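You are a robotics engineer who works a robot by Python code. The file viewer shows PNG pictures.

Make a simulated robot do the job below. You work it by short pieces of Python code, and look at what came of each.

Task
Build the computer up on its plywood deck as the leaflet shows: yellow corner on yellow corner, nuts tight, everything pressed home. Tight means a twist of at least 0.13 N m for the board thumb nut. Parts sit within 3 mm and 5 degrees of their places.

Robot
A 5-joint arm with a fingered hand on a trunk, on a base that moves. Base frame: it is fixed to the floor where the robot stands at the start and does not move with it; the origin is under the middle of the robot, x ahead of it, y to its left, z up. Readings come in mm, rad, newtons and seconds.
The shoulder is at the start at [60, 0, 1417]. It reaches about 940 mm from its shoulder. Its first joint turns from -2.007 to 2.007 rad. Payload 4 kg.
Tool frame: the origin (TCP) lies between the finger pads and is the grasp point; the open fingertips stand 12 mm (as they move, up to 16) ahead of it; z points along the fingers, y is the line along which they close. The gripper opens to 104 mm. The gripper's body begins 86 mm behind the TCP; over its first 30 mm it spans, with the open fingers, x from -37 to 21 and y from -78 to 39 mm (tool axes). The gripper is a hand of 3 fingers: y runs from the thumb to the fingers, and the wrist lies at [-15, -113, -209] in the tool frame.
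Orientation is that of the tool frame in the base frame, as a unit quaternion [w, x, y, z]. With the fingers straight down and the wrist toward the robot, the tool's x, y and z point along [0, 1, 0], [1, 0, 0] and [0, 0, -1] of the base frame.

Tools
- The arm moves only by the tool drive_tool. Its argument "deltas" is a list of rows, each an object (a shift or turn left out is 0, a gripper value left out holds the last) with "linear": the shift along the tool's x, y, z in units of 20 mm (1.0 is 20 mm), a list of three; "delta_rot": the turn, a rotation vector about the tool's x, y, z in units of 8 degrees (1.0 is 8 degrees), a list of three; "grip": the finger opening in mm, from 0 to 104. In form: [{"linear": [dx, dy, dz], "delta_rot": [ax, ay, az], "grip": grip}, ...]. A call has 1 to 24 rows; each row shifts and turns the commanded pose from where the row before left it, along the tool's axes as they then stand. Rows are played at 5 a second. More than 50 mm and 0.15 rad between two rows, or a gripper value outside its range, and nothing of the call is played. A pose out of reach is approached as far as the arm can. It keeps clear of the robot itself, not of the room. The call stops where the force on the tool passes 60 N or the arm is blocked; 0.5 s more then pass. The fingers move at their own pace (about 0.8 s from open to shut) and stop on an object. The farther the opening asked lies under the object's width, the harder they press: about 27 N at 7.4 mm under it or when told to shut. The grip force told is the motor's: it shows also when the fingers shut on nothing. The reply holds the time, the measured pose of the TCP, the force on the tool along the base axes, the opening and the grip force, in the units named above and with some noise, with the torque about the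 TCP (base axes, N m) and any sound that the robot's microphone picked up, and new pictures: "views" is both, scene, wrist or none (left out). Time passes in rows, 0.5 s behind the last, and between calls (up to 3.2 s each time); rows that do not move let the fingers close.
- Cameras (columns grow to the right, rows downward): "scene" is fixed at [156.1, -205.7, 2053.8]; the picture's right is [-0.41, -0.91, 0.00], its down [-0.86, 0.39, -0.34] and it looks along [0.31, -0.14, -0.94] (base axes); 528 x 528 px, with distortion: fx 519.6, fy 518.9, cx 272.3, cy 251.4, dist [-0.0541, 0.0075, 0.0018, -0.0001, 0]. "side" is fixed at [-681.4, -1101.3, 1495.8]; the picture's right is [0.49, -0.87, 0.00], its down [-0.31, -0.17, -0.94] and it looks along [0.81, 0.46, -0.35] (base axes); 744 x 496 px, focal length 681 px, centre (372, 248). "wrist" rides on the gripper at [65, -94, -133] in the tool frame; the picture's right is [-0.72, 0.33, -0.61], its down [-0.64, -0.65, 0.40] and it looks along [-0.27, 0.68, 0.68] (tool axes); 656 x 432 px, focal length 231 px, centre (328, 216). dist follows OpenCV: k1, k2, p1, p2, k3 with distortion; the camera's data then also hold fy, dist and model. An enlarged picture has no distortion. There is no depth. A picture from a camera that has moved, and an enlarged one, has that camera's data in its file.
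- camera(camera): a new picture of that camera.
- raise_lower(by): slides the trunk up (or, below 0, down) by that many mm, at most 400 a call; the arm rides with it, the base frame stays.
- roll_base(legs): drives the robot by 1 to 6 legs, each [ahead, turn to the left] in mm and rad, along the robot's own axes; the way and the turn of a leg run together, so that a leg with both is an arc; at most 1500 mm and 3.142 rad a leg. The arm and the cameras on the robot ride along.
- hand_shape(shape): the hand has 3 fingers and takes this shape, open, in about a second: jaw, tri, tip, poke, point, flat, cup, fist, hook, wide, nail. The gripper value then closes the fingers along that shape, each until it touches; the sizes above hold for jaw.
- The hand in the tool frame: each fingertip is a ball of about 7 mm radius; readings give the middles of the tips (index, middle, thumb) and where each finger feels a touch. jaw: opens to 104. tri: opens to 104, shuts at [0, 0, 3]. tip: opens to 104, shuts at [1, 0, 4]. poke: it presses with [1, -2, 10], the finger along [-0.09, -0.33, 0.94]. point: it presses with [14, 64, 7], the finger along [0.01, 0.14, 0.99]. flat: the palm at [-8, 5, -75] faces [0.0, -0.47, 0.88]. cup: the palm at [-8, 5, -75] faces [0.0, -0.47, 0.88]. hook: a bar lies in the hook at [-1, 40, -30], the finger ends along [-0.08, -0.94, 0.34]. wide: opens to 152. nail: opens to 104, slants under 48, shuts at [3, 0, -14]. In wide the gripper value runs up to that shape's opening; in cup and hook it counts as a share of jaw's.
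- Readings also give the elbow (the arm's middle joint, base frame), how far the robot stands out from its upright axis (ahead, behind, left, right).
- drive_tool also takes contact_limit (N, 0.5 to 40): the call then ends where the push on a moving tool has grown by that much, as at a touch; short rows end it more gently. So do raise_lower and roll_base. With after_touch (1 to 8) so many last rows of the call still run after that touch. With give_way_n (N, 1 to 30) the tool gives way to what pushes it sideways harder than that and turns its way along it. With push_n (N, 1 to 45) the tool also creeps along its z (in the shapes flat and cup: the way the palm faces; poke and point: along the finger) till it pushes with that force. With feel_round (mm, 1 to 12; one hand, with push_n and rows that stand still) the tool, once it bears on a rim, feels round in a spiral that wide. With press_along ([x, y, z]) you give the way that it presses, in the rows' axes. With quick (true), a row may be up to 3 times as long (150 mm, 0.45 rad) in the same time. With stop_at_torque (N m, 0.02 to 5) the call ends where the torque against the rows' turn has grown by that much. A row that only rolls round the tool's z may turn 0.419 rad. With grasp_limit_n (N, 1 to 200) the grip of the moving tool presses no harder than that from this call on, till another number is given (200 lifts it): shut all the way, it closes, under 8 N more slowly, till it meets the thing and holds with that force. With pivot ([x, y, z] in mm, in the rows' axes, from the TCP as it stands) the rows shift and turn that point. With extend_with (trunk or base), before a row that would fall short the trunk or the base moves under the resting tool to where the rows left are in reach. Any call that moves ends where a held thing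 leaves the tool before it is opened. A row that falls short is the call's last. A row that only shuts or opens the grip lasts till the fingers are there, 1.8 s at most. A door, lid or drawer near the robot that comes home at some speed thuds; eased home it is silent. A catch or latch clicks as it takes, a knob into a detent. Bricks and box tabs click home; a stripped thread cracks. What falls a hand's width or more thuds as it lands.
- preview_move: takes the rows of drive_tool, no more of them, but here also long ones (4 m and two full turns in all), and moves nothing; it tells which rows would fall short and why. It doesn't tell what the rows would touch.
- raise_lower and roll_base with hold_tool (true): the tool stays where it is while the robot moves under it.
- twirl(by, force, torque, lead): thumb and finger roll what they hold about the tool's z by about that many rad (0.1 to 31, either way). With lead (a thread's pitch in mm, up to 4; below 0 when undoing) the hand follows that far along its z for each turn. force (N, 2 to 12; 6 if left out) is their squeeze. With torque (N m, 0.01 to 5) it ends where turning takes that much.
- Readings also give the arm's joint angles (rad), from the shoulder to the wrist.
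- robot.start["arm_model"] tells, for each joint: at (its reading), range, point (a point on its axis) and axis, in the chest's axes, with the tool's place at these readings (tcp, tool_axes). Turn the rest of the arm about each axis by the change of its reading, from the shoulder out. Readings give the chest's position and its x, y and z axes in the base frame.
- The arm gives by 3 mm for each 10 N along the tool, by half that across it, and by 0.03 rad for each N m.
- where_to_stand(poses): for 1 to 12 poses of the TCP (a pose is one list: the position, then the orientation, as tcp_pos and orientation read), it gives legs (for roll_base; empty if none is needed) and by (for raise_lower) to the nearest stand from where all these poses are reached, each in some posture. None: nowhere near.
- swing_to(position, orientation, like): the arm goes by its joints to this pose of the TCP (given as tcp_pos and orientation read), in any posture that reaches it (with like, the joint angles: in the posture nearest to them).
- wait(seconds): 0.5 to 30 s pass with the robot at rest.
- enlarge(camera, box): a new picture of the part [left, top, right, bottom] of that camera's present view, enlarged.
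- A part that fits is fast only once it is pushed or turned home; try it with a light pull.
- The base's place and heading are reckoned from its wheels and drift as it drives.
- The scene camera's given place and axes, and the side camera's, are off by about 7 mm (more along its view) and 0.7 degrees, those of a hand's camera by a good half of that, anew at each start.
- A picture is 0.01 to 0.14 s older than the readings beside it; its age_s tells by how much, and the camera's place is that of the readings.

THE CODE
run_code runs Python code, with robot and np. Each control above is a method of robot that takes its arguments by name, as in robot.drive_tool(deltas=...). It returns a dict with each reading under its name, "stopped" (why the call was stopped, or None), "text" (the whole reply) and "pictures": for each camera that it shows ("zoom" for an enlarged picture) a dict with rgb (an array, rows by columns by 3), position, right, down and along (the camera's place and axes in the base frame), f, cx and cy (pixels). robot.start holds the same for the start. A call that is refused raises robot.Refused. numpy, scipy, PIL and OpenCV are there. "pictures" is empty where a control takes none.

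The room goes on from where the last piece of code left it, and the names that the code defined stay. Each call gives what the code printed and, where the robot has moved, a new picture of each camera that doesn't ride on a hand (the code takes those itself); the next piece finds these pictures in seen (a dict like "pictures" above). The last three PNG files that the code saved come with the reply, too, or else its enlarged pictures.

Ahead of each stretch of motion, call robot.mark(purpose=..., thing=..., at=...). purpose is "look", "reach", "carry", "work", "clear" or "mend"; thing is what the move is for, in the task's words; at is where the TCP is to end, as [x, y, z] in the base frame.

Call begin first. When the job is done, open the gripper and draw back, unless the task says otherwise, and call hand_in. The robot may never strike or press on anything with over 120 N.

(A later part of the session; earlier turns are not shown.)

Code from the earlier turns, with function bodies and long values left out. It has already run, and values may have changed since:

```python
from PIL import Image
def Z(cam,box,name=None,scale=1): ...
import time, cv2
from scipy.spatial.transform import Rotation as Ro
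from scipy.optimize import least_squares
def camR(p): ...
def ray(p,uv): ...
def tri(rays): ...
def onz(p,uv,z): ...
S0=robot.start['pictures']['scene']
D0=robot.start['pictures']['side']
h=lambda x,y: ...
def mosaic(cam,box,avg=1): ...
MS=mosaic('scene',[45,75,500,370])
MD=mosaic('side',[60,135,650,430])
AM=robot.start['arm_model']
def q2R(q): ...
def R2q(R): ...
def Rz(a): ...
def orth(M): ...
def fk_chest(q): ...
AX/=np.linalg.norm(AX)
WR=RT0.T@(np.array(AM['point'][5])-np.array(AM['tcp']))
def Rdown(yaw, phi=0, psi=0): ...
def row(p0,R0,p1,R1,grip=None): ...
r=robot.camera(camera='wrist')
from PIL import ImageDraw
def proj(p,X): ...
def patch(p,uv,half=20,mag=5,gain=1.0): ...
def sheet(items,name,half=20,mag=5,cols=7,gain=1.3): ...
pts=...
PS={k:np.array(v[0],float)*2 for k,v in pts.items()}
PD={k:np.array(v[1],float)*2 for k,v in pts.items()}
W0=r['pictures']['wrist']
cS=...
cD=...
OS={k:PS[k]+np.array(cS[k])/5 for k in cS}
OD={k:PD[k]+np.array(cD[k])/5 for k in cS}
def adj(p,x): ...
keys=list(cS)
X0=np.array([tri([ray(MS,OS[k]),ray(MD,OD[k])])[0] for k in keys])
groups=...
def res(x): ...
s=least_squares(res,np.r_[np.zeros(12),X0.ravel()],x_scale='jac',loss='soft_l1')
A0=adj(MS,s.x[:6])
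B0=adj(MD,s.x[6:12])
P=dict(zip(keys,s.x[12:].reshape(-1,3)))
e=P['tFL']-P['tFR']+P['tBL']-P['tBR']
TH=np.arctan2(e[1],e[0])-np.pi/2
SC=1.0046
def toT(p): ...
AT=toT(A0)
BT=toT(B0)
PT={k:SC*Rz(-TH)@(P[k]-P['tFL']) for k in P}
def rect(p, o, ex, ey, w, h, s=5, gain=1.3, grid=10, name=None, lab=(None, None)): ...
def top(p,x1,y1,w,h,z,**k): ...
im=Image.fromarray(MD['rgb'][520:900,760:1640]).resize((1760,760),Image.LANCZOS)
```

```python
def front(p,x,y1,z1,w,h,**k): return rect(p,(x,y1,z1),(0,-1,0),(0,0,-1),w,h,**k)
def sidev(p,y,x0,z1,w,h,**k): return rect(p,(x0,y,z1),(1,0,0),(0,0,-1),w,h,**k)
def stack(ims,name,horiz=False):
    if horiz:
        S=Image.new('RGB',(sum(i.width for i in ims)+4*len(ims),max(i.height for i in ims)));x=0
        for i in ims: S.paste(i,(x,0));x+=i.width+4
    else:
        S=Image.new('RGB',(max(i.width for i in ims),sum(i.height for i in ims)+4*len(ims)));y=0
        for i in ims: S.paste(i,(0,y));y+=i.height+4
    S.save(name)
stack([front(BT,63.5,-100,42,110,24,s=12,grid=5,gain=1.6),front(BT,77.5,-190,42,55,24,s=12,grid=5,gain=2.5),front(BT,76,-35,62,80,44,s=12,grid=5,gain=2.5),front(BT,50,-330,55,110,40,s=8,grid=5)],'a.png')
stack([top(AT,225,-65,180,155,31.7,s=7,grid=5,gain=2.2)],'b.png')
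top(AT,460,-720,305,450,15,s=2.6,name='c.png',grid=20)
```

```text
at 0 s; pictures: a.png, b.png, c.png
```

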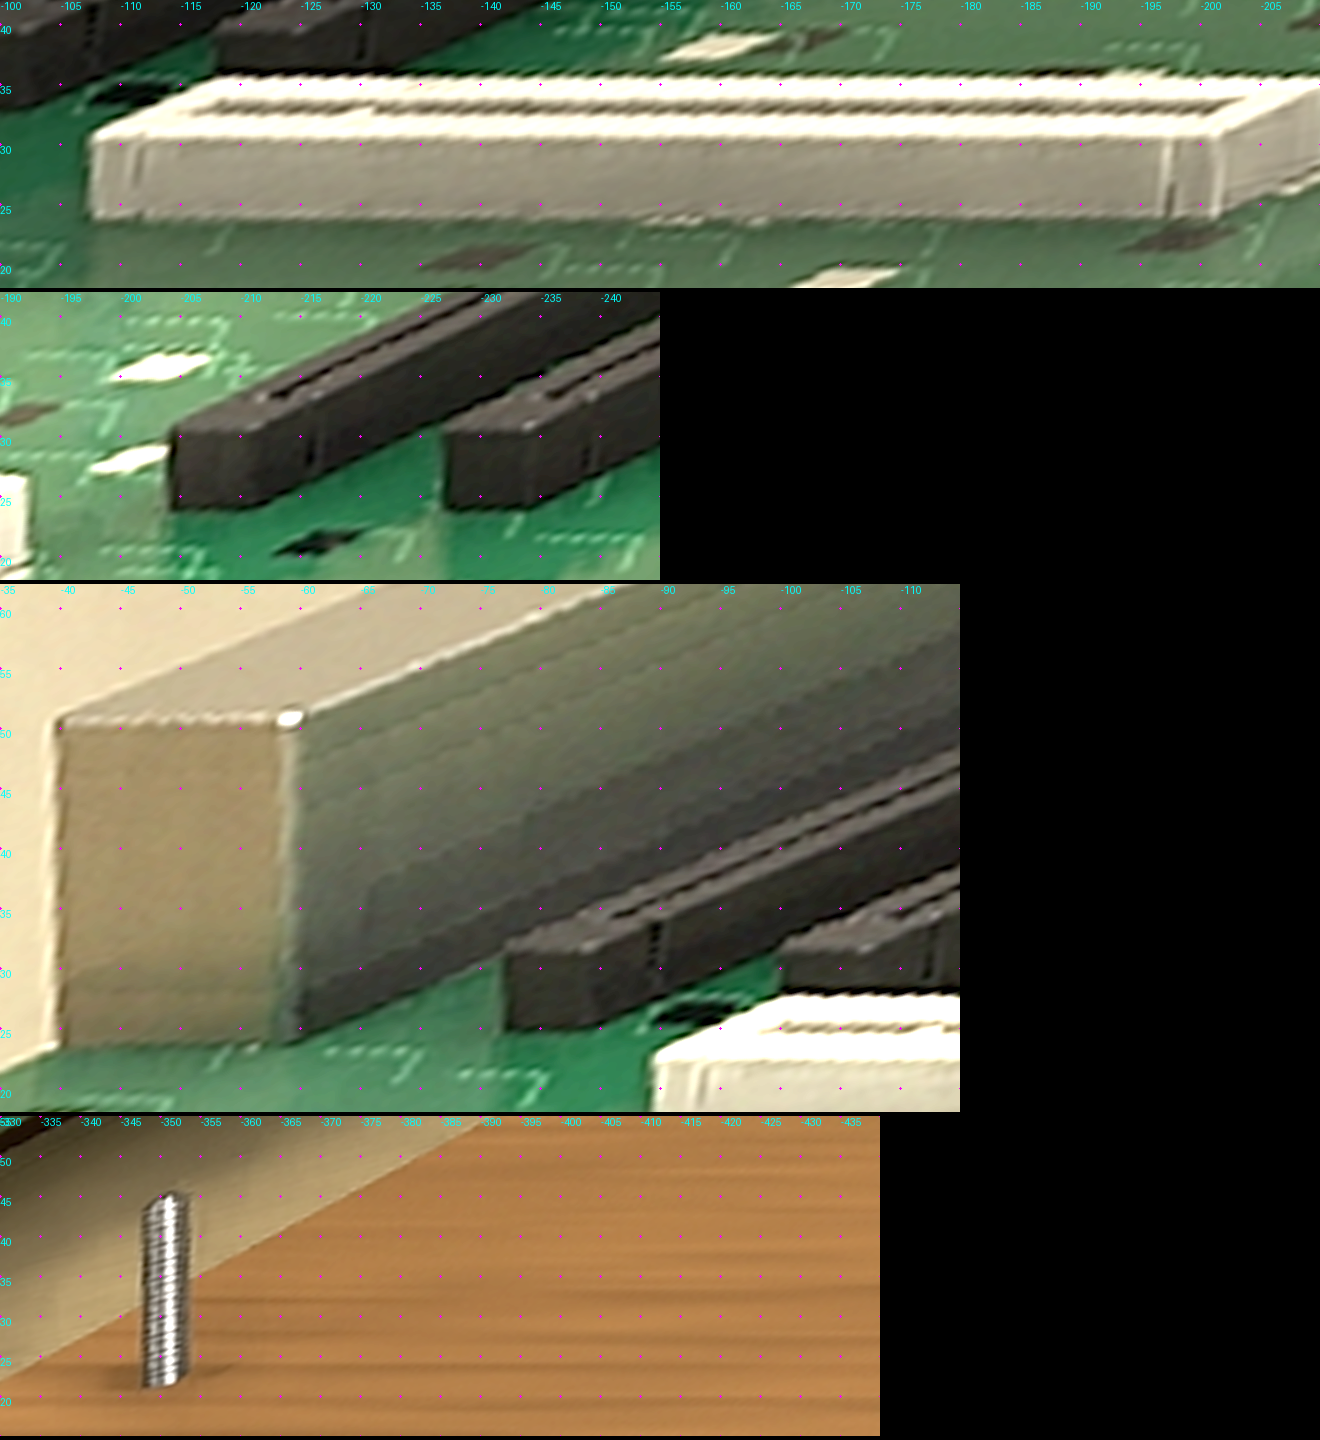

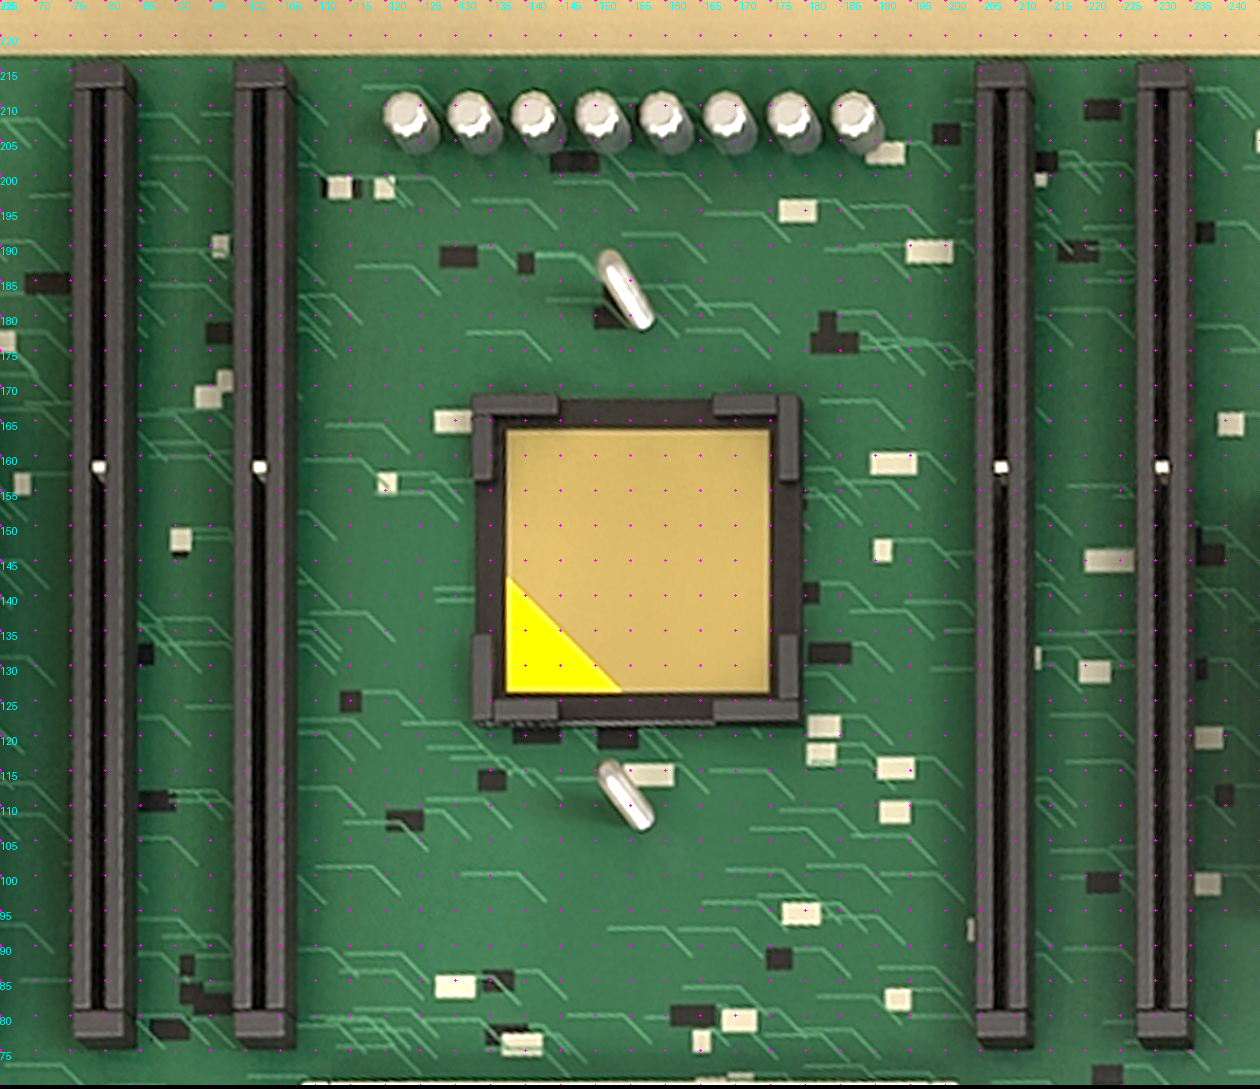

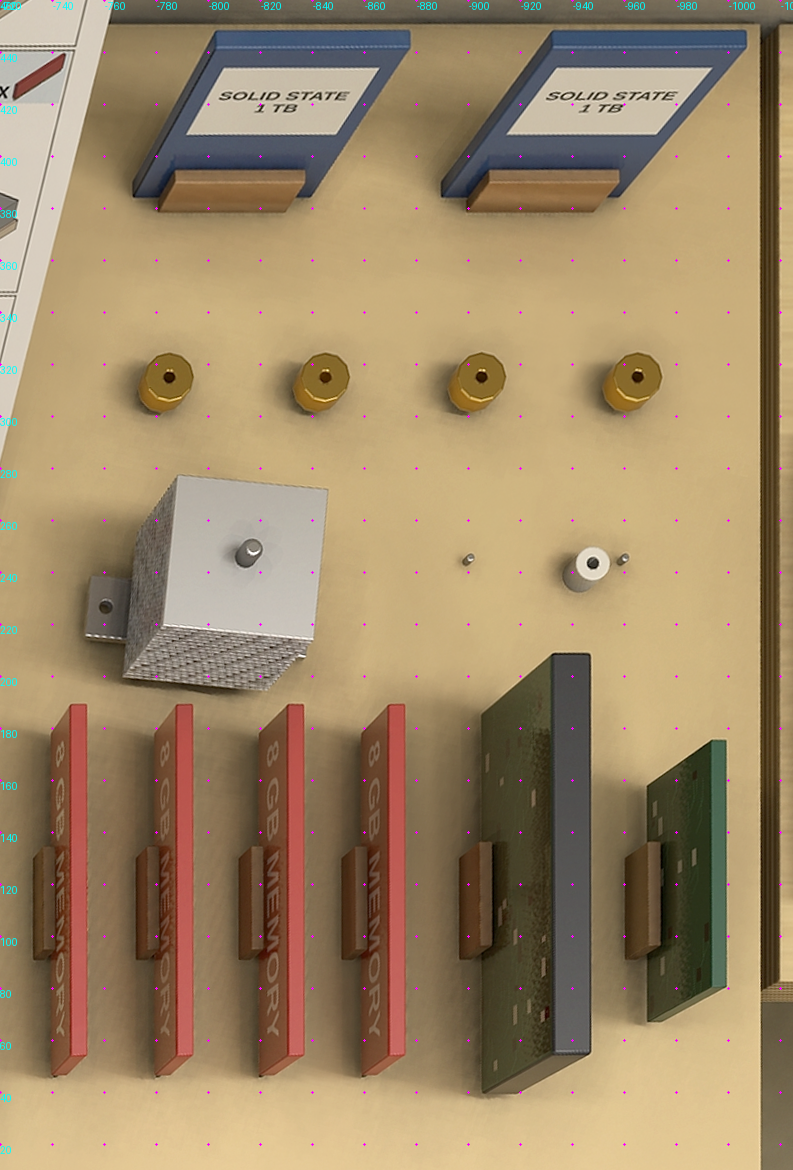

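```python
def full(cam):
    return robot.camera(camera=cam)['pictures'][cam]
S0T=toT(adj(S0,s.x[:6]));D0T=toT(adj(D0,s.x[6:12]))
print('scene T',AT['position'],'side T',BT['position'])
ZF=-868*SC
print('floor z?',ZF)
for n,uv in [('legL',(166,372)),('legL2',(157,374)),('legR',(386,322)),('legR2',(395,319)),('base front',(228,414))]: print(n,onz(S0T,uv,ZF+6))
for n,uv in [('corner',(141,349)),('leftwall',(76,375)),('backwall',(300,448)),('legBL',(310,466))]: print(n,onz(D0T,uv,ZF+6))
print('base origin in T',SC*Rz(-TH)@(np.array([0,0,0.])-P['tFL']))
ws=[Z('wrist',[270,180,380,252]) for i in range(6)]
for w in ws: print(w['position'],w['right']*100,w['along']*100)
sp=[('sp1',PT['sp1']),('sp2',PT['sp2']),('sp3',onz(AT,(603,719),12.03)),('sp4',PT['sp4'])]
stack([top(AT,v[0]+15,v[1]+15,30,30,12.03,s=11,grid=5) for k,v in sp],'a.png',True);print(sp)
st=[(50,-351),(220,-351),(50,-559),(220,-559)]
stack([stack_ for stack_ in [top(AT,v[0]+15,v[1]+15,30,30,21.4,s=11,grid=5) for v in st]],'b.png',True)
sheet([(str(v),BT,proj(BT,[v[0],v[1],z])) for z in (45.4,21.4) for v in st],'c.png',half=25,mag=5,cols=4)
```

```text
scene T [-243.85 -421.29 1185.38] side T [ -884.64 -1477.47   637.14]
floor z? -871.9928
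legL [  58.54  -68.23 -865.99]
legL2 [  58.55  -32.78 -865.99]
legR [  59.3  -958.18 -865.99]
legR2 [  62.92 -997.11 -865.99]
base front [-147.54 -272.88 -865.99]
corner [ 457.97 1122.13 -865.99]
leftwall [ 156.2  1127.05 -865.99]
backwall [ 442.61   50.46 -865.99]
legBL [ 398.2   -47.34 -865.99]
base origin in T [-440.77 -252.69 -871.7 ]
[ 112.3 -153.7 1030. ] [-72.69  16.54  66.65] [-45.38 -84.42 -28.54]
[ 112.3 -153.7 1030. ] [-72.69  16.54  66.65] [-45.38 -84.42 -28.54]
[ 112.3 -153.7 1030. ] [-72.69  16.54  66.65] [-45.38 -84.42 -28.54]
[ 112.3 -153.7 1030. ] [-72.69  16.54  66.65] [-45.38 -84.42 -28.54]
[ 112.3 -153.7 1030. ] [-72.69  16.54  66.65] [-45.38 -84.42 -28.54]
[ 112.3 -153.7 1030. ] [-72.69  16.54  66.65] [-45.38 -84.42 -28.54]
[('sp1', array([  82.31, -277.74,   12.03])), ('sp2', array([ 272.48, -178.72,   12.03])), ('sp3', array([ 367.19, -236.58,   12.03])), ('sp4', array([ 244.71, -949.2 ,   12.04]))]
at 0 s; pictures: a.png, b.png, c.png
```

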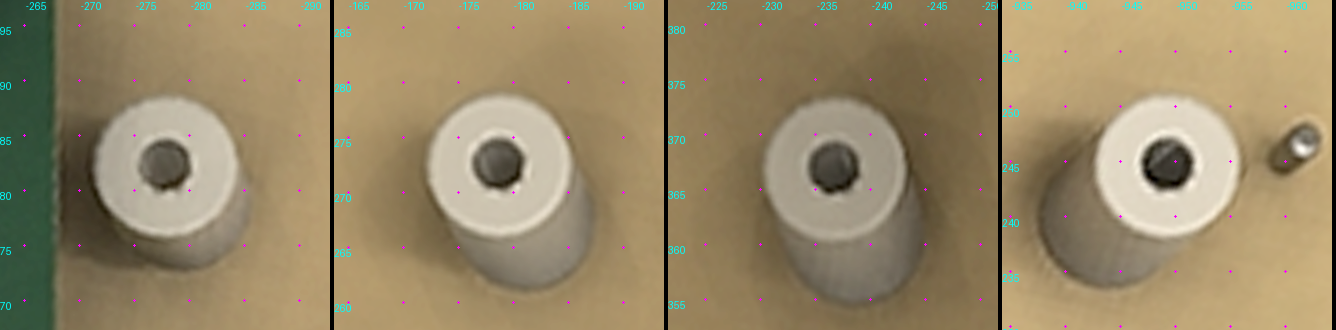

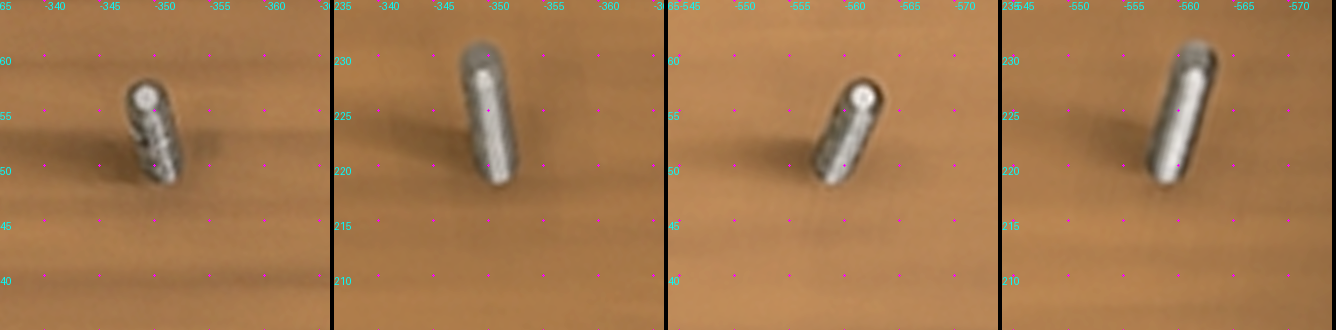

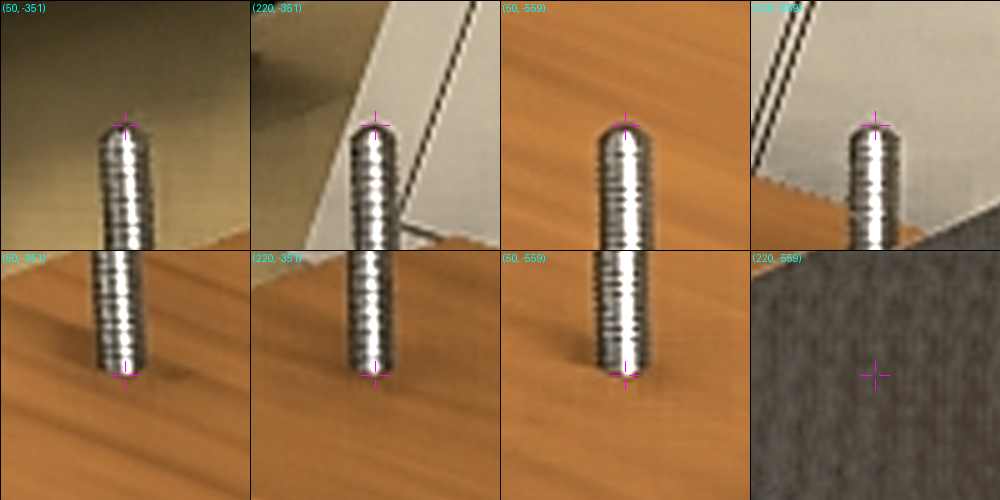

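```python
STUD={'FL':np.array([50.1,-350.8]),'BL':np.array([220.1,-350.8]),'FR':np.array([50.1,-558.8]),'BR':np.array([220.1,-558.8])}
SP={'sp1':np.array([82.3,-277.75]),'sp2':np.array([272.5,-178.7]),'sp3':np.array([366.9,-236.7]),'sp4':np.array([244.7,-949.2])}
LOG=[]
def rec(r,show=True):
    global ST
    ST=r;LOG.append({k:v for k,v in r.items() if k!='pictures'})
    if show: print(r['text'])
    return r
robot.mark(purpose='reach',thing='spacer',at=[504,-131,880])
rec(robot.hand_shape(shape='tip'))
w=full('wrist');print({k:v for k,v in w.items() if k!='rgb'})
Z('side',[95,255,215,365],'a.png',1.5)
Z('wrist',[250,170,490,390],'b.png',1.5)
```

```text
time_s: 0.9
tcp_pos: [19.2, -283.6, 954.7]
orientation: [0.244, 0.963, -0.111, -0.008]
force: [-0.3, 0.0, -0.1]
moment: [0.02, -0.01, -0.02]
finger_gap: 103.1
grip_force: 0.1
shape: tip
fingertips: [[1.1, 57.9, 4.0], [-8.9, -2.5, -43.1], [0.5, -58.8, 2.6]]
joint angles: [1.773, 1.681, 0.0, 2.332, 0.0, -2.011, 0.044]
elbow: [-4.4, -326.3, 1343.3]
trunk travel left (down, up): [-930.0, 60.0]
robot x, y, heading: [0.3, 1.4, 0.0]
stands out: [286.0, 286.0, 326.0, 405.0]
chest position: [0.0, -0.4, 1418.1]
chest axes: [[1.0, 0.0, 0.0], [0.0, 1.0, 0.0], [0.0, 0.0, 1.0]]
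{'position': array([ 112.3, -153.7, 1030. ]), 'right': array([-0.73,  0.17,  0.67]), 'down': array([-0.52,  0.51, -0.69]), 'along': array([-0.45, -0.84, -0.29]), 'f': 231.3, 'cx': 328.0, 'cy': 216.0, 'age_s': 0.108}
at 1 s; pictures: scene, side, a.png, b.png
```

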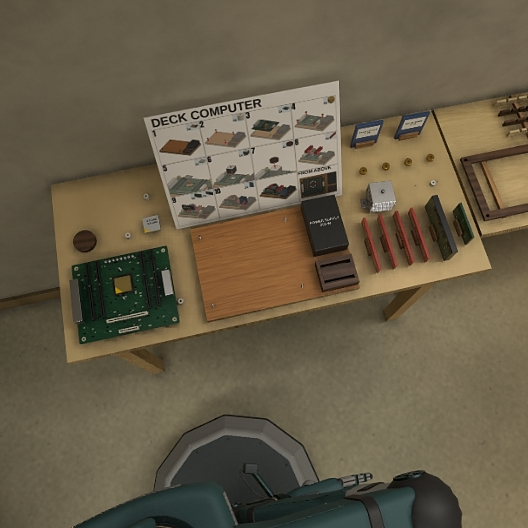

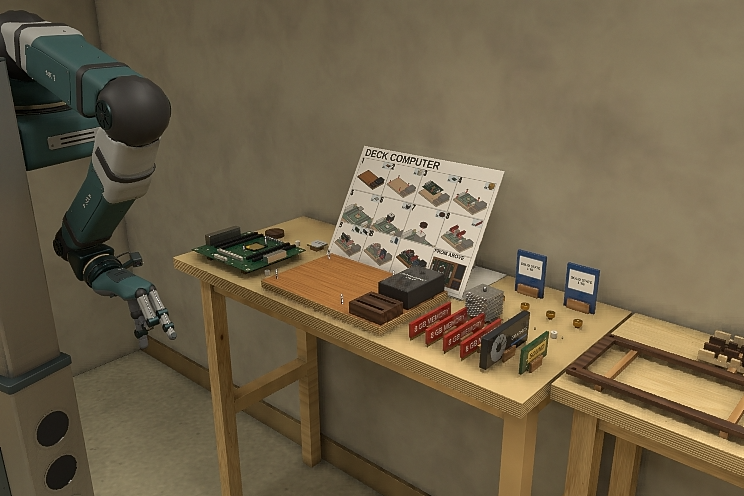

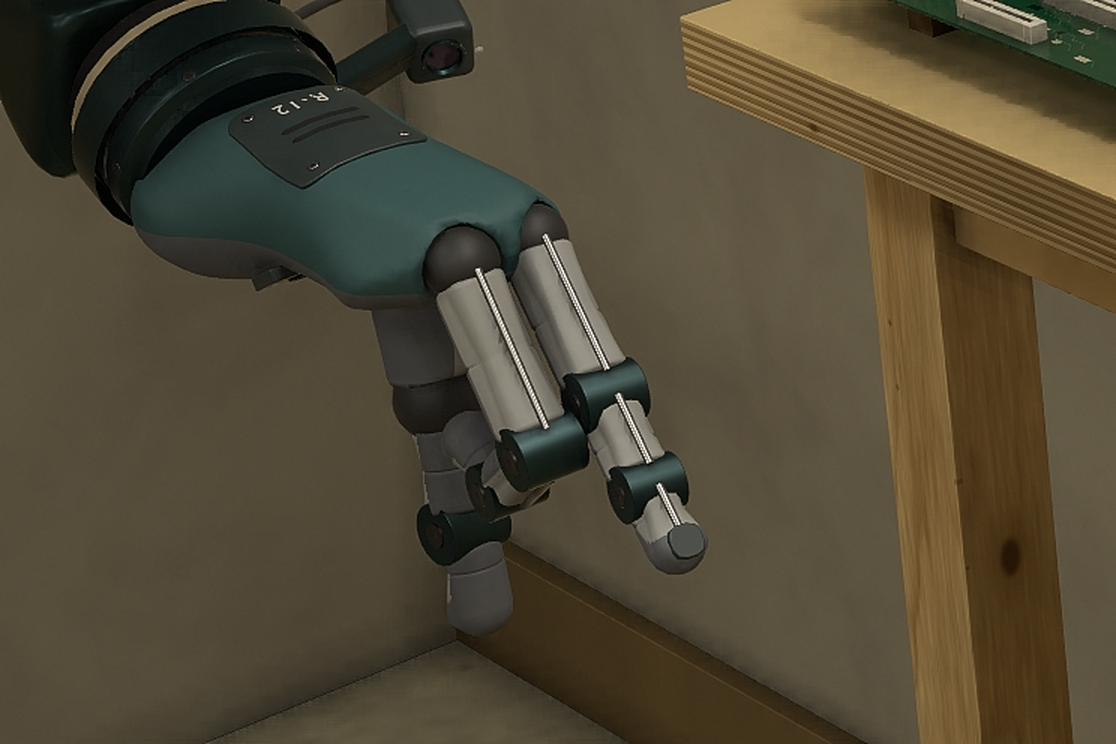

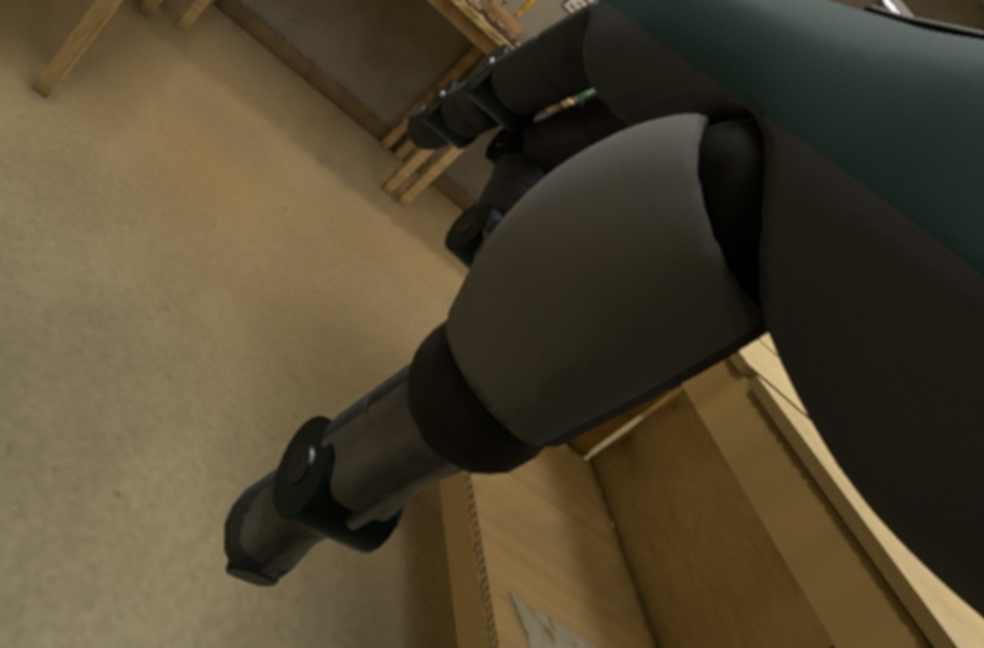

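```python
robot.mark(purpose='reach',thing='spacer',at=[710,-74,880])
r=rec(robot.roll_base(legs=[[0,-1.185],[215,0]]))
for k,v in r['pictures'].items(): print(k,{a:b for a,b in v.items() if a!='rgb'})
d=full('side');print(d['position'])
```

```text
time_s: 5.8
tcp_pos: [-174.7, -324.0, 955.4]
orientation: [0.198, 0.735, -0.633, -0.145]
force: [0.4, -0.2, 0.3]
moment: [0.01, 0.0, 0.01]
finger_gap: 103.8
grip_force: 0.1
shape: tip
fingertips: [[0.3, 57.5, 2.1], [-9.0, -4.6, -47.9], [0.0, -60.0, 2.0]]
joint angles: [1.773, 1.681, 0.0, 2.332, 0.0, -2.009, 0.044]
elbow: [-224.0, -315.3, 1341.0]
trunk travel left (down, up): [-930.0, 60.0]
robot x, y, heading: [79.9, -201.4, -1.191]
stands out: [286.0, 286.0, 326.0, 405.0]
chest position: [80.2, -201.9, 1416.7]
chest axes: [[0.3692, -0.9294, -0.0009], [0.9294, 0.3692, 0.0001], [0.0003, -0.0009, 1.0]]
scene {'position': array([ 156.1, -205.7, 2053.8]), 'right': array([-0.41, -0.91,  0.  ]), 'down': array([-0.86,  0.39, -0.34]), 'along': array([ 0.31, -0.14, -0.94]), 'f': 519.6, 'cx': 272.3, 'cy': 251.4, 'fy': 518.9, 'dist': array([-0.05,  0.01,  0.  , -0.  ,  0.  ]), 'model': 'radial', 'age_s': 0.097}
[ -681.4 -1101.3  1495.8]
at 6 s; pictures: scene, side
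```

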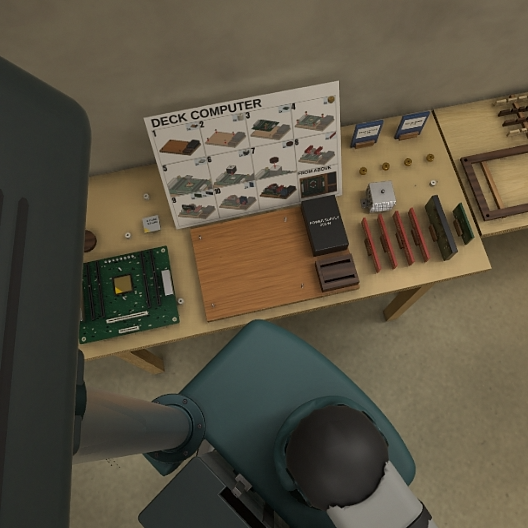

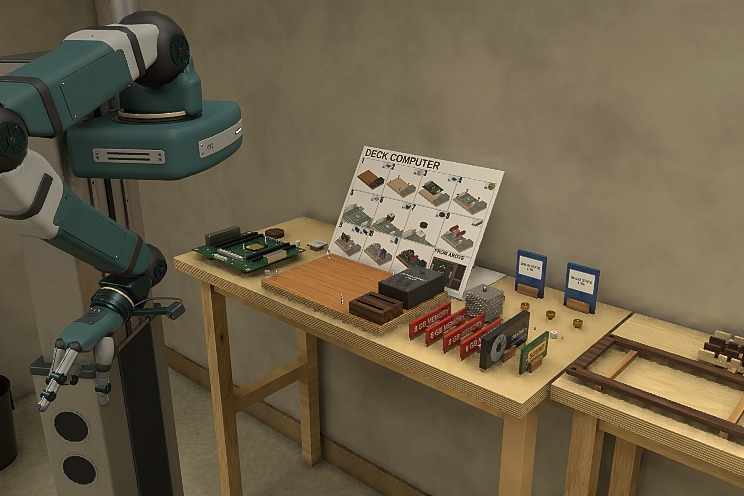

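```python
from scipy.interpolate import PchipInterpolator
OT={'R':Rz(-TH),'t':-Rz(-TH)@P['tFL']+np.array([1.,-2.,2.])}   # odom -> table
def o2t(p): return OT['R']@np.array(p,float)+OT['t']
def t2o(p): return OT['R'].T@(np.array(p,float)-OT['t'])
def pose(st=None):
    st=st or ST
    return o2t(st['tcp_pos']),OT['R']@q2R(st['orientation'])
def base(st=None):
    st=st or ST
    x,y,h=st['robot x, y, heading'];a=np.array(st['chest axes'][0]);a=OT['R']@a
    return o2t(st['chest position']),np.arctan2(a[1],a[0])
def shoulder(st=None):
    c,h=base(st);S=c+60*np.array([np.cos(h),np.sin(h),0])
    p,R=pose(st);W=p+R@WR;a=R@AX;a[2]=0
    if np.linalg.norm(a)>.3:
        a/=np.linalg.norm(a);n=np.array([-a[1],a[0],0]);S=S+0.5*n*((W-S)@n)
    return S
def Rfor(p,S,phi=0,psi=0):
    R0=Rdown(0,phi,psi);a=R0@AX;w=R0@WR;aa=np.arctan2(a[1],a[0])
    d=-(-np.sin(aa)*w[0]+np.cos(aa)*w[1])
    v=np.array(p[:2])-S[:2];h=np.arctan2(v[1],v[0])-np.arcsin(d/np.linalg.norm(v))
    return Rz(h-aa)@R0
def angles(R):
    # yaw,phi,psi of a tool orientation
    y=R[:,1];yaw=np.arctan2(y[1],y[0]);M=Rdown(yaw).T@R
    psi,phi,_=Ro.from_matrix(M).as_euler('XYZ');return np.array([yaw,phi,psi])
L1=np.hypot(333.1,74.5);L2=np.linalg.norm(np.array(AM['point'][5])-np.array(AM['point'][3]))
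def ik(p,R,S,hb):
    W=p+R@WR;v=W-S;h=np.arctan2(v[1],v[0]);r=np.hypot(v[0],v[1]);D=np.hypot(r,v[2])
    if D>L1+L2-0.5: return None
    al=np.arccos((L1**2+D**2-L2**2)/(2*L1*D));be=np.arccos((L1**2+L2**2-D**2)/(2*L1*L2))
    up=np.arctan2(r,v[2])-al;q2=up-0.110;q4=np.pi-be+0.215
    a=R@AX;e=np.array([np.cos(h),np.sin(h),0]);q6=np.arctan2(a@e,a[2])%(2*np.pi)-q2-q4
    n=np.array([-np.sin(h),np.cos(h),0]);q7=np.arctan2(np.cross(n,R[:,0])@a,n@R[:,0])
    E=S+L1*(np.sin(up)*e+np.cos(up)*np.array([0,0,1]))
    return np.array([-((h-hb+np.pi)%(2*np.pi)-np.pi),q2,q4,q6,q7]),E,D
p,R=pose();S=shoulder();print(p,np.degrees(angles(R)),S,base(),ik(p,R,S,base()[1]))
BOX={'table':([0,-2200,-900],[460,0,0]),'psu':([116,-686,0],[246,-603,66]),'bay':([27,-686,0],[98,-601,48]),'deck':([20,-690,0],[250,-330,21.4]),
'board':([29.5,-269.3,0],[220.3,-40.3,31]),'io':([76,-60,0],[176,-40,51]),'hs':([195,-830,0],[257,-767,71]),'ram':([45,-866,0],[180,-738,36]),'gfx':([40,-918,0],[190,-903,68]),'snd':([66,-976,0],[160,-965,52]),
'ssd':([380,-960,0],[405,-765,101]),'wall':([470,-3000,-900],[600,1200,2000])}
def handpts(g):
    return np.array([[1,7+g/2,4,7.3],[3,g/2+19,-16,11],[8,g*.3+27,-42,12],[12,8,-88,14],[-14,28,-38,13],[-18,5,-88,14],[0,-8-g/2,3,7.3],[0,-g/2-17,-20,11],[0,-g/4-35,-52,15],[0,-55,-95,24],[-8,-20,-112,33],[-10,-55,-135,40],[-15,-75,-158,45],[-15,-113,-209,58],[65,-94,-133,22]])
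def clear(p,R,g,S=None,skip=()):
    H=handpts(g);X=p+H[:,:3]@R.T;rad=H[:,3]
    if S is not None:
        k=ik(p,R,S,0)
        if k is not None:
            W=p+R@WR;X=np.vstack([X]+[W+(k[1]-W)*t for t in (.25,.5,.75,1)]);rad=np.r_[rad,55,60,60,65]
    best=(1e9,None,None)
    for n,(lo,hi) in BOX.items():
        if n in skip: continue
        d=np.linalg.norm(np.maximum(0,np.maximum(np.array(lo)-X,X-np.array(hi))),axis=1)-rad
        if d.min()<best[0]: best=(round(float(d.min()),1),n,int(d.argmin()))
    a=np.array([260,4.]);b=np.array([413,267.]);e=(b-a)/np.linalg.norm(b-a)
    t=((X[:,[0,2]]-a)@e).clip(0,np.linalg.norm(b-a));dxz=np.linalg.norm(X[:,[0,2]]-a-t[:,None]*e,axis=1)
    dy=np.maximum(0,np.maximum(X[:,1]+295,-717-X[:,1]));d=np.hypot(dxz,dy)-rad
    if d.min()<best[0]: best=(round(float(d.min()),1),'leaflet',int(d.argmin()))
    return best
def timed(fun,step=35,rot=0.13,nmin=1,ease=True):
    # fun(s)->(p,R,g); sample with eased speed
    ss=np.linspace(0,1,201);Q=[fun(s_) for s_ in ss]
    c=np.r_[0,np.cumsum([max(np.linalg.norm(Q[i+1][0]-Q[i][0])/step,Ro.from_matrix(Q[i][1].T@Q[i+1][1]).magnitude()/rot,1e-7) for i in range(200)])]
    n=max(nmin,int(np.ceil(c[-1]+(1.5 if ease and c[-1]>1.2 else 0))))
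    w=np.ones(n)
    if ease and n>=3: w[0]=.55;w[-1]=.35
    if ease and n>=5: w[-2]=.75
    return [fun(np.interp(x,c,ss)) for x in np.cumsum(w)/w.sum()*c[-1]]
def torows(Q,p=None,R=None):
    if p is None: p,R=pose()
    rows=[]
    for q in Q: rows.append(row(p,R,q[0],q[1],q[2]));p,R=q[0],q[1]
    return rows
def report(Q,skip=()):
    S=shoulder();hb=base()[1];g=ST['finger_gap']
    K=[ik(q[0],q[1],S,hb) for q in Q]
    print('rows',len(Q),'clear',min((clear(q[0],q[1],q[2] if q[2] is not None else g,S,skip)+(i,) for i,q in enumerate(Q)),key=lambda x:x[0]),'| q',None if any(k is None for k in K) else (np.min([k[0] for k in K],0),np.max([k[0] for k in K],0),round(max(k[2] for k in K))))
def f0(s_):
    v0=p-S;v1=G-S
    h0=np.arctan2(v0[1],v0[0]);h1=np.arctan2(v1[1],v1[0])
    r_=np.interp(s_,[0,.6,1],[np.hypot(*v0[:2]),430,np.hypot(*v1[:2])]);hh=h0+(h1-h0)*s_
    z=p[2]+(G[2]-p[2])*min(1,s_/.45)
    q=np.array([S[0]+r_*np.cos(hh),S[1]+r_*np.sin(hh),z]);k=max(0,1-s_/.6);a0=angles(R)
    return q,Rfor(q,S,a0[1]*k,a0[2]*k),104+(32-104)*min(1,s_/.7)
G=np.r_[SP['sp2']-[25,12],190]
Q=timed(f0,step=48,rot=0.145,ease=False);report(Q)
print(onz(D0T,(3,465),ZF))
rows=torows(Q);print(robot.preview_move(deltas=rows[:24])['text'])
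```

```text
[-542.22 -606.49   89.69] [-160.24    2.44  -28.3 ] [-284.62 -484.87  550.99] (array([-317.82, -434.67,  550.99]), np.float64(-0.9859238565091)) (array([ 1.77,  1.68,  2.33, -2.01,  0.04]), array([-593.2 , -609.77,  475.6 ]), np.float64(342.3187626471765))
rows 30 clear (52.9, 'leaflet', 1, 25) | q (array([-1.47,  0.83,  1.69, -1.94,  0.  ]), array([ 1.64,  1.61,  2.49, -0.19,  0.04]), 517)
[-287.05  755.44 -871.99]
every row is in reach
fingertips at the last pose, as now bent (base frame): [[690.0, -366.0, 1055.0], [628.0, -363.0, 1104.0], [575.0, -342.0, 1055.0]]
at 6 s; pictures: scene, side
```

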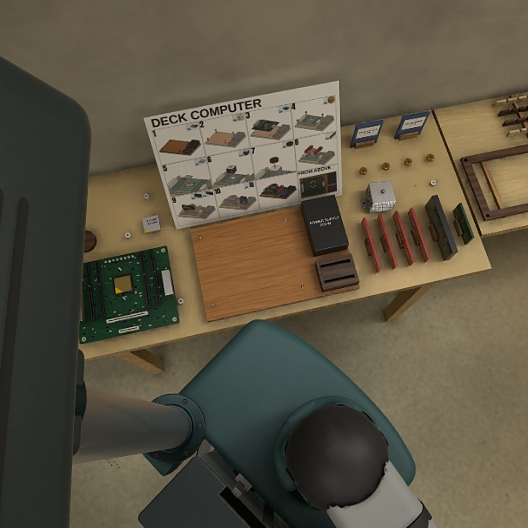

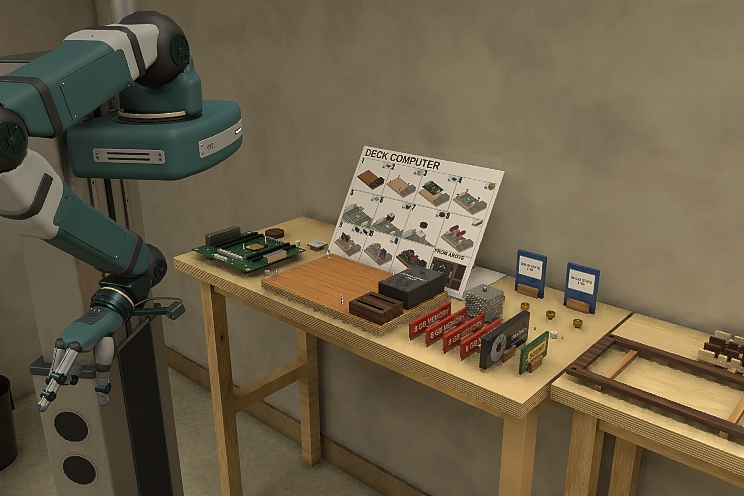

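```python
robot.mark(purpose='reach',thing='spacer',at=[float(x) for x in t2o(G)])
rec(robot.drive_tool(deltas=rows[:23]),False);print(ST['stopped'],pose()[0],Q[22][0],ST['joint angles'])
V1=(dict(ST),mosaic('wrist',[110,0,440,432]))
rec(robot.drive_tool(deltas=rows[23:]));print(pose()[0],G,np.degrees(angles(pose()[1])),np.degrees(angles(Q[-1][1])))
V2=(dict(ST),mosaic('wrist',[110,0,440,432]))
Image.fromarray(V1[1]['rgb']).resize((V1[1]['rgb'].shape[1]//3,V1[1]['rgb'].shape[0]//3),Image.LANCZOS).save('a.png')
Image.fromarray(V2[1]['rgb']).resize((V2[1]['rgb'].shape[1]//3,V2[1]['rgb'].shape[0]//3),Image.LANCZOS).save('b.png')
Image.fromarray(full('wrist')['rgb']).save('c.png')
```

```text
None [ 241.64 -515.75  190.89] [ 244.09 -516.37  190.  ] [-0.895, 0.894, 0.0, 1.993, 0.0, -0.391, -0.007]
time_s: 13.3
tcp_pos: [680.0, -77.4, 1057.5]
orientation: [0.001, 0.603, 0.798, 0.001]
force: [-1.0, 0.0, -0.1]
moment: [0.02, 0.0, 0.02]
finger_gap: 34.1
grip_force: 0.0
shape: tip
fingertips: [[0.1, 22.4, 3.7], [-9.0, -4.6, -47.9], [-0.3, -24.1, 2.9]]
joint angles: [-1.47, 0.995, 0.0, 1.702, 0.0, -0.204, 0.0]
elbow: [394.6, -175.4, 1573.1]
joints allow a turn about the tool's z of: [0.0, 0.0]
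trunk travel left (down, up): [-930.0, 60.0]
robot x, y, heading: [79.9, -201.3, -1.191]
stands out: [286.0, 286.0, 654.0, 326.0]
chest position: [80.9, -201.0, 1416.9]
chest axes: [[0.3692, -0.9293, 0.0], [0.9293, 0.3692, -0.0002], [0.0002, 0.0, 1.0]]
[ 243.66 -189.7   191.79] [ 247.5 -190.7  190. ] [27.69 -0.02 -0.16] [27.51  0.   -0.  ]
at 13 s; pictures: scene, side, a.png, b.png, c.png
```

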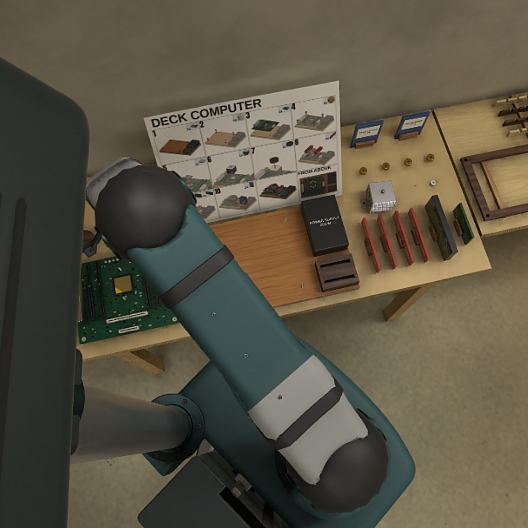

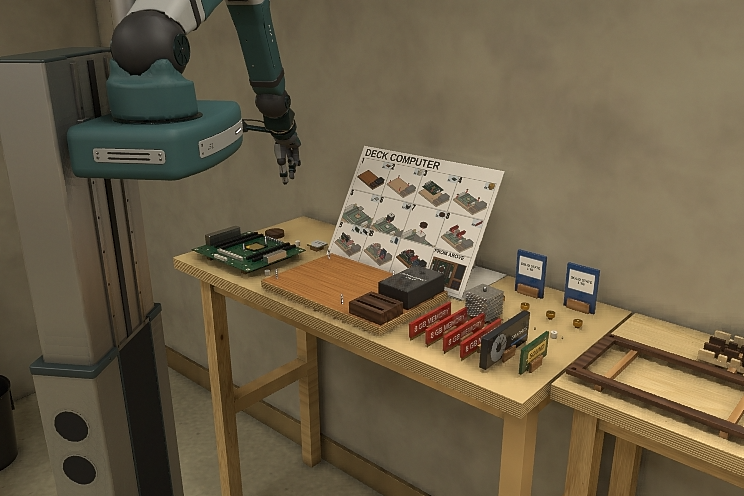

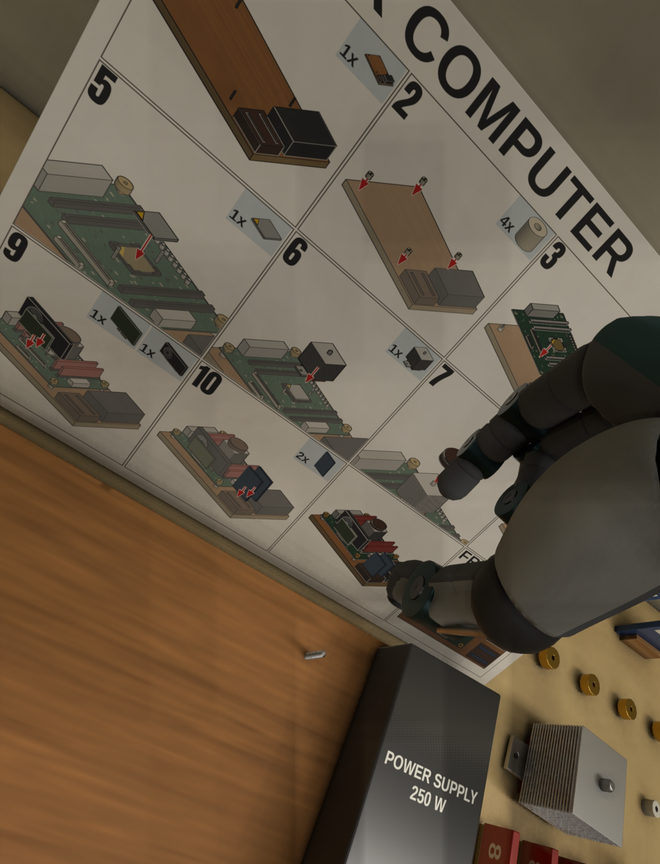

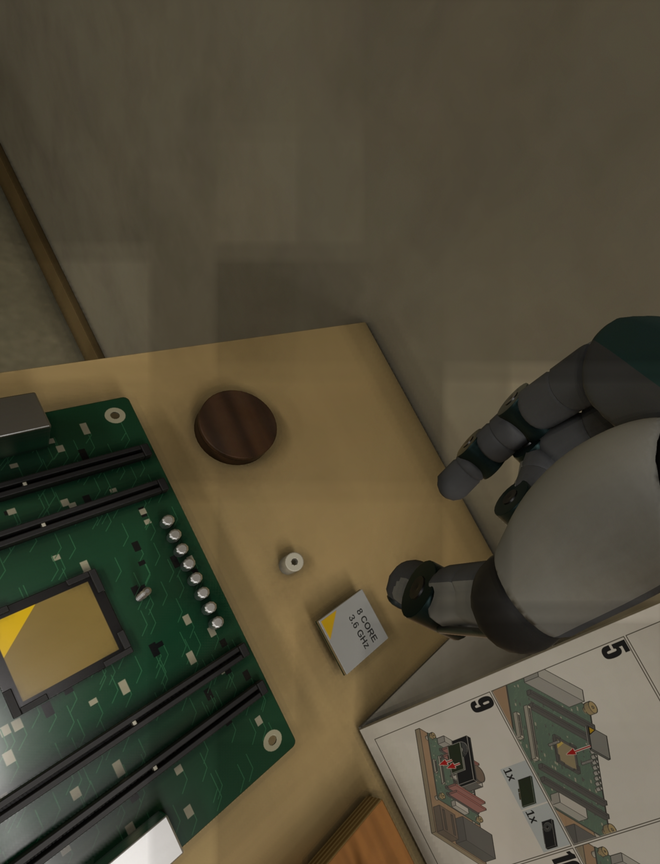

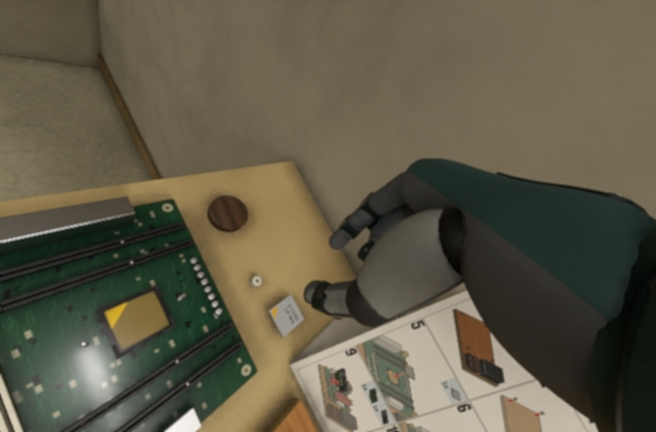

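```python
def gray(p):
    if 'g' not in p: p['g']=np.log(p['rgb'].astype(np.float32).mean(2)+8)
    return p['g']
def samp(p,c,ex,ey,half,s):
    n=int(half*s);U,V=np.meshgrid(np.arange(-n,n+1)/s,np.arange(-n,n+1)/s)
    X=np.array(c)+U[...,None]*np.array(ex)+V[...,None]*np.array(ey)
    if ((X.reshape(-1,3)-p['position'])@np.array(p['along'])).min()<10: return None
    uv=proj(p,X).astype(np.float32);H,W=p['rgb'].shape[:2]
    if uv.min()<1 or uv[...,0].max()>W-2 or uv[...,1].max()>H-2: return None
    return cv2.remap(gray(p),uv[...,0],uv[...,1],cv2.INTER_LINEAR)
def hp(a,s): return cv2.GaussianBlur(a,(0,0),0.35*s)-cv2.GaussianBlur(a,(0,0),3*s)
def match(ref,p,c,ex,ey,half=8,srch=4,s=5,cref=None):
    a=samp(ref,c if cref is None else cref,ex,ey,half,s);b=samp(p,c,ex,ey,half+srch,s)
    if a is None or b is None: return None
    a=hp(a,s);b=hp(b,s)
    if a.std()<0.02: return None
    m=cv2.matchTemplate(b,a,cv2.TM_CCOEFF_NORMED);iy,ix=np.unravel_index(m.argmax(),m.shape)
    if min(ix,iy)<2 or ix>m.shape[1]-3 or iy>m.shape[0]-3: return None
    g=np.array([m[iy,ix+1]-m[iy,ix-1],m[iy+1,ix]-m[iy-1,ix]])/2
    hxy=(m[iy+1,ix+1]+m[iy-1,ix-1]-m[iy+1,ix-1]-m[iy-1,ix+1])/4
    H=np.array([[m[iy,ix+1]+m[iy,ix-1]-2*m[iy,ix],hxy],[hxy,m[iy+1,ix]+m[iy-1,ix]-2*m[iy,ix]]])
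    ev=np.linalg.eigvalsh(-H)
    if ev[0]<=0 or ev[0]/ev[1]<0.12: return None
    d=-np.linalg.solve(H,g);o=(np.array([ix,iy])+d-(m.shape[0]-1)/2)/s
    return float(m.max()),proj(p,np.array(c)+o[0]*np.array(ex)+o[1]*np.array(ey)),o
bR,_=tri([ray(AT,(1742,716)),ray(BT,(2410,982))]);print(bR,_)
up=(PT['lTR']-bR);up[1]=0;Lh=np.linalg.norm(up);up/=Lh;EY=np.array([0,-1.,0])
LP=[]
for a_ in np.arange(20,Lh-10,18):
    for y_ in np.arange(-312,-705,-18):
        c=bR+up*a_;c[1]=y_
        m=match(AT,BT,c,EY,up,half=10,srch=5)
        if m and m[0]>0.75:
            X,e_=tri([ray(AT,proj(AT,c)),ray(BT,m[1])])
            if e_[0]<0.3: LP.append(X)
LP=np.array(LP);c0=LP.mean(0)
for it in range(3):
    nL=np.linalg.svd(LP-c0)[2][2];d=(LP-c0)@nL;LP=LP[abs(d)<2.5*d.std()];c0=LP.mean(0)
print(len(LP),c0,nL*100,d.std())
LEX=EY-nL*(EY@nL);LEX/=np.linalg.norm(LEX);LEY=np.cross(nL,LEX);LEY*=np.sign(LEY[2])
LM={'leaf':[],'board':[],'misc':[]}
for a_ in np.arange(-140,160,16):
    for y_ in np.arange(-220,220,16):
        c=c0+LEY*a_+LEX*y_
        if -706<c[1]<-305 and 12<c[2]<255 and not (c[1]<-590 and c[2]<40): LM['leaf'].append((c,LEX,LEY,9))
EX=np.array([1.,0,0])
for k in ['hFL','hFR','hBL','hBR']: LM['board'].append((PT[k],EY,EX,6.5))
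for x_,y_ in [(45,-70),(55,-75),(45,-85),(45,-100),(48,-110),(50,-190),(42,-200),(48,-225),(42,-238),(55,-235),(68,-238),(62,-55),(87,-130),(85,-165),(95,-180),(112,-120),(112,-188),(140,-190),(160,-192),(180,-183),(195,-182),(193,-128),(160,-120),(190,-250),(180,-255),(90,-145),(195,-165),(125,-118)]: LM['board'].append((np.array([x_,y_,23.7]),EY,EX,6.5))
WC=robot.start['pictures']['wrist'];_R=q2R(robot.start['orientation'])
HE={'p':_R.T@(WC['position']-np.array(robot.start['tcp_pos'])),'R':camR(WC)@_R}
print('given hand-eye',HE)
def wT(w):
    q=dict(w);q['position']=o2t(w['position'])
    for k in ['right','down','along']: q[k]=OT['R']@np.array(w[k])
    return q
def pnp(q,X,uv,sp=5,sr=0.01,sig=1.0):
    X=np.array(X);uv=np.array(uv)
    f=lambda x:np.r_[(proj(adj(q,x),X)-uv).ravel()/sig,x[:3]/sp,x[3:]/sr]
    s_=least_squares(f,np.zeros(6),loss='cauchy',x_scale='jac');q2=adj(q,s_.x)
    e=np.linalg.norm(proj(q2,X)-uv,axis=1);cov=np.linalg.inv(s_.jac.T@s_.jac)
    return q2,e,np.sqrt(np.diag(cov))
BOFF=np.zeros(3)
def locate(w,groups=('leaf','board','misc'),srch=12,q=None,verbose=True):
    q=q or wT(w);gray(q)
    for sr,sg in ((srch,6),(2.5,1.2),(1.5,1.)):
        X=[];uv=[]
        for g_ in groups:
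            for lm in LM[g_]:
                c,ex,ey,hf=lm[:4];ref=lm[4] if len(lm)>4 else AT
                cc=c+(BOFF if g_=='board' else 0)
                m=match(ref,q,cc,ex,ey,hf,sr,cref=c)
                if m and m[0]>0.72: X.append(cc);uv.append(m[1])
        if len(X)<4: print('few',len(X));return q
        q,e,sd=pnp(q,X,uv,sig=sg*q['f']/1388)
    q['obs']=(np.array(X)[e<3],np.array(uv)[e<3])
    if verbose: print('n',len(e),'inl',(e<3).sum(),'med px',round(float(np.median(e)),2),'sd',sd[:3],np.degrees(sd[3:]))
    return q
CAL=[]
for st_,w in (V1,V2):
    q=locate(w);g_=wT(w);print(q['position'],q['position']-g_['position'],np.degrees(Ro.from_matrix(camR(q).T@camR(g_)).as_rotvec()));CAL.append((st_,q))
    R_=q2R(st_['orientation']);print('  he',R_.T@(w['position']-np.array(st_['tcp_pos'])),np.degrees(Ro.from_matrix((camR(w)@R_).T@HE['R']).as_rotvec()))
```

```text
[ 264.65 -716.2     5.98] [1.2118417682550557, 1.211841768255178]
212 [ 339.6  -502.62  137.35] [ 86.56   0.01 -50.07] 0.04397164689905341
given hand-eye {'p': array([  65.42,  -95.18, -133.75]), 'R': array([[-0.72,  0.33, -0.61],
       [-0.64, -0.65,  0.4 ],
       [-0.27,  0.68,  0.68]])}
n 165 inl 163 med px 0.45 sd [0.14 0.15 0.11] [0.02 0.03 0.03]
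[ 151.76 -442.19  324.25] [-0.96 -0.15  1.97] [-0.03  0.55  0.55]
  he [  65.34  -94.94 -131.62] [ 0.04 -0.06 -0.08]
n 53 inl 53 med px 0.37 sd [0.39 0.29 0.28] [0.05 0.08 0.02]
[ 127.13 -174.37  324.05] [-4.15  0.79  1.36] [-0.17  0.44  0.49]
  he [  65.05  -92.38 -131.18] [-0.1   0.05  0.01]
at 13 s; pictures: none, as the robot has not moved
```

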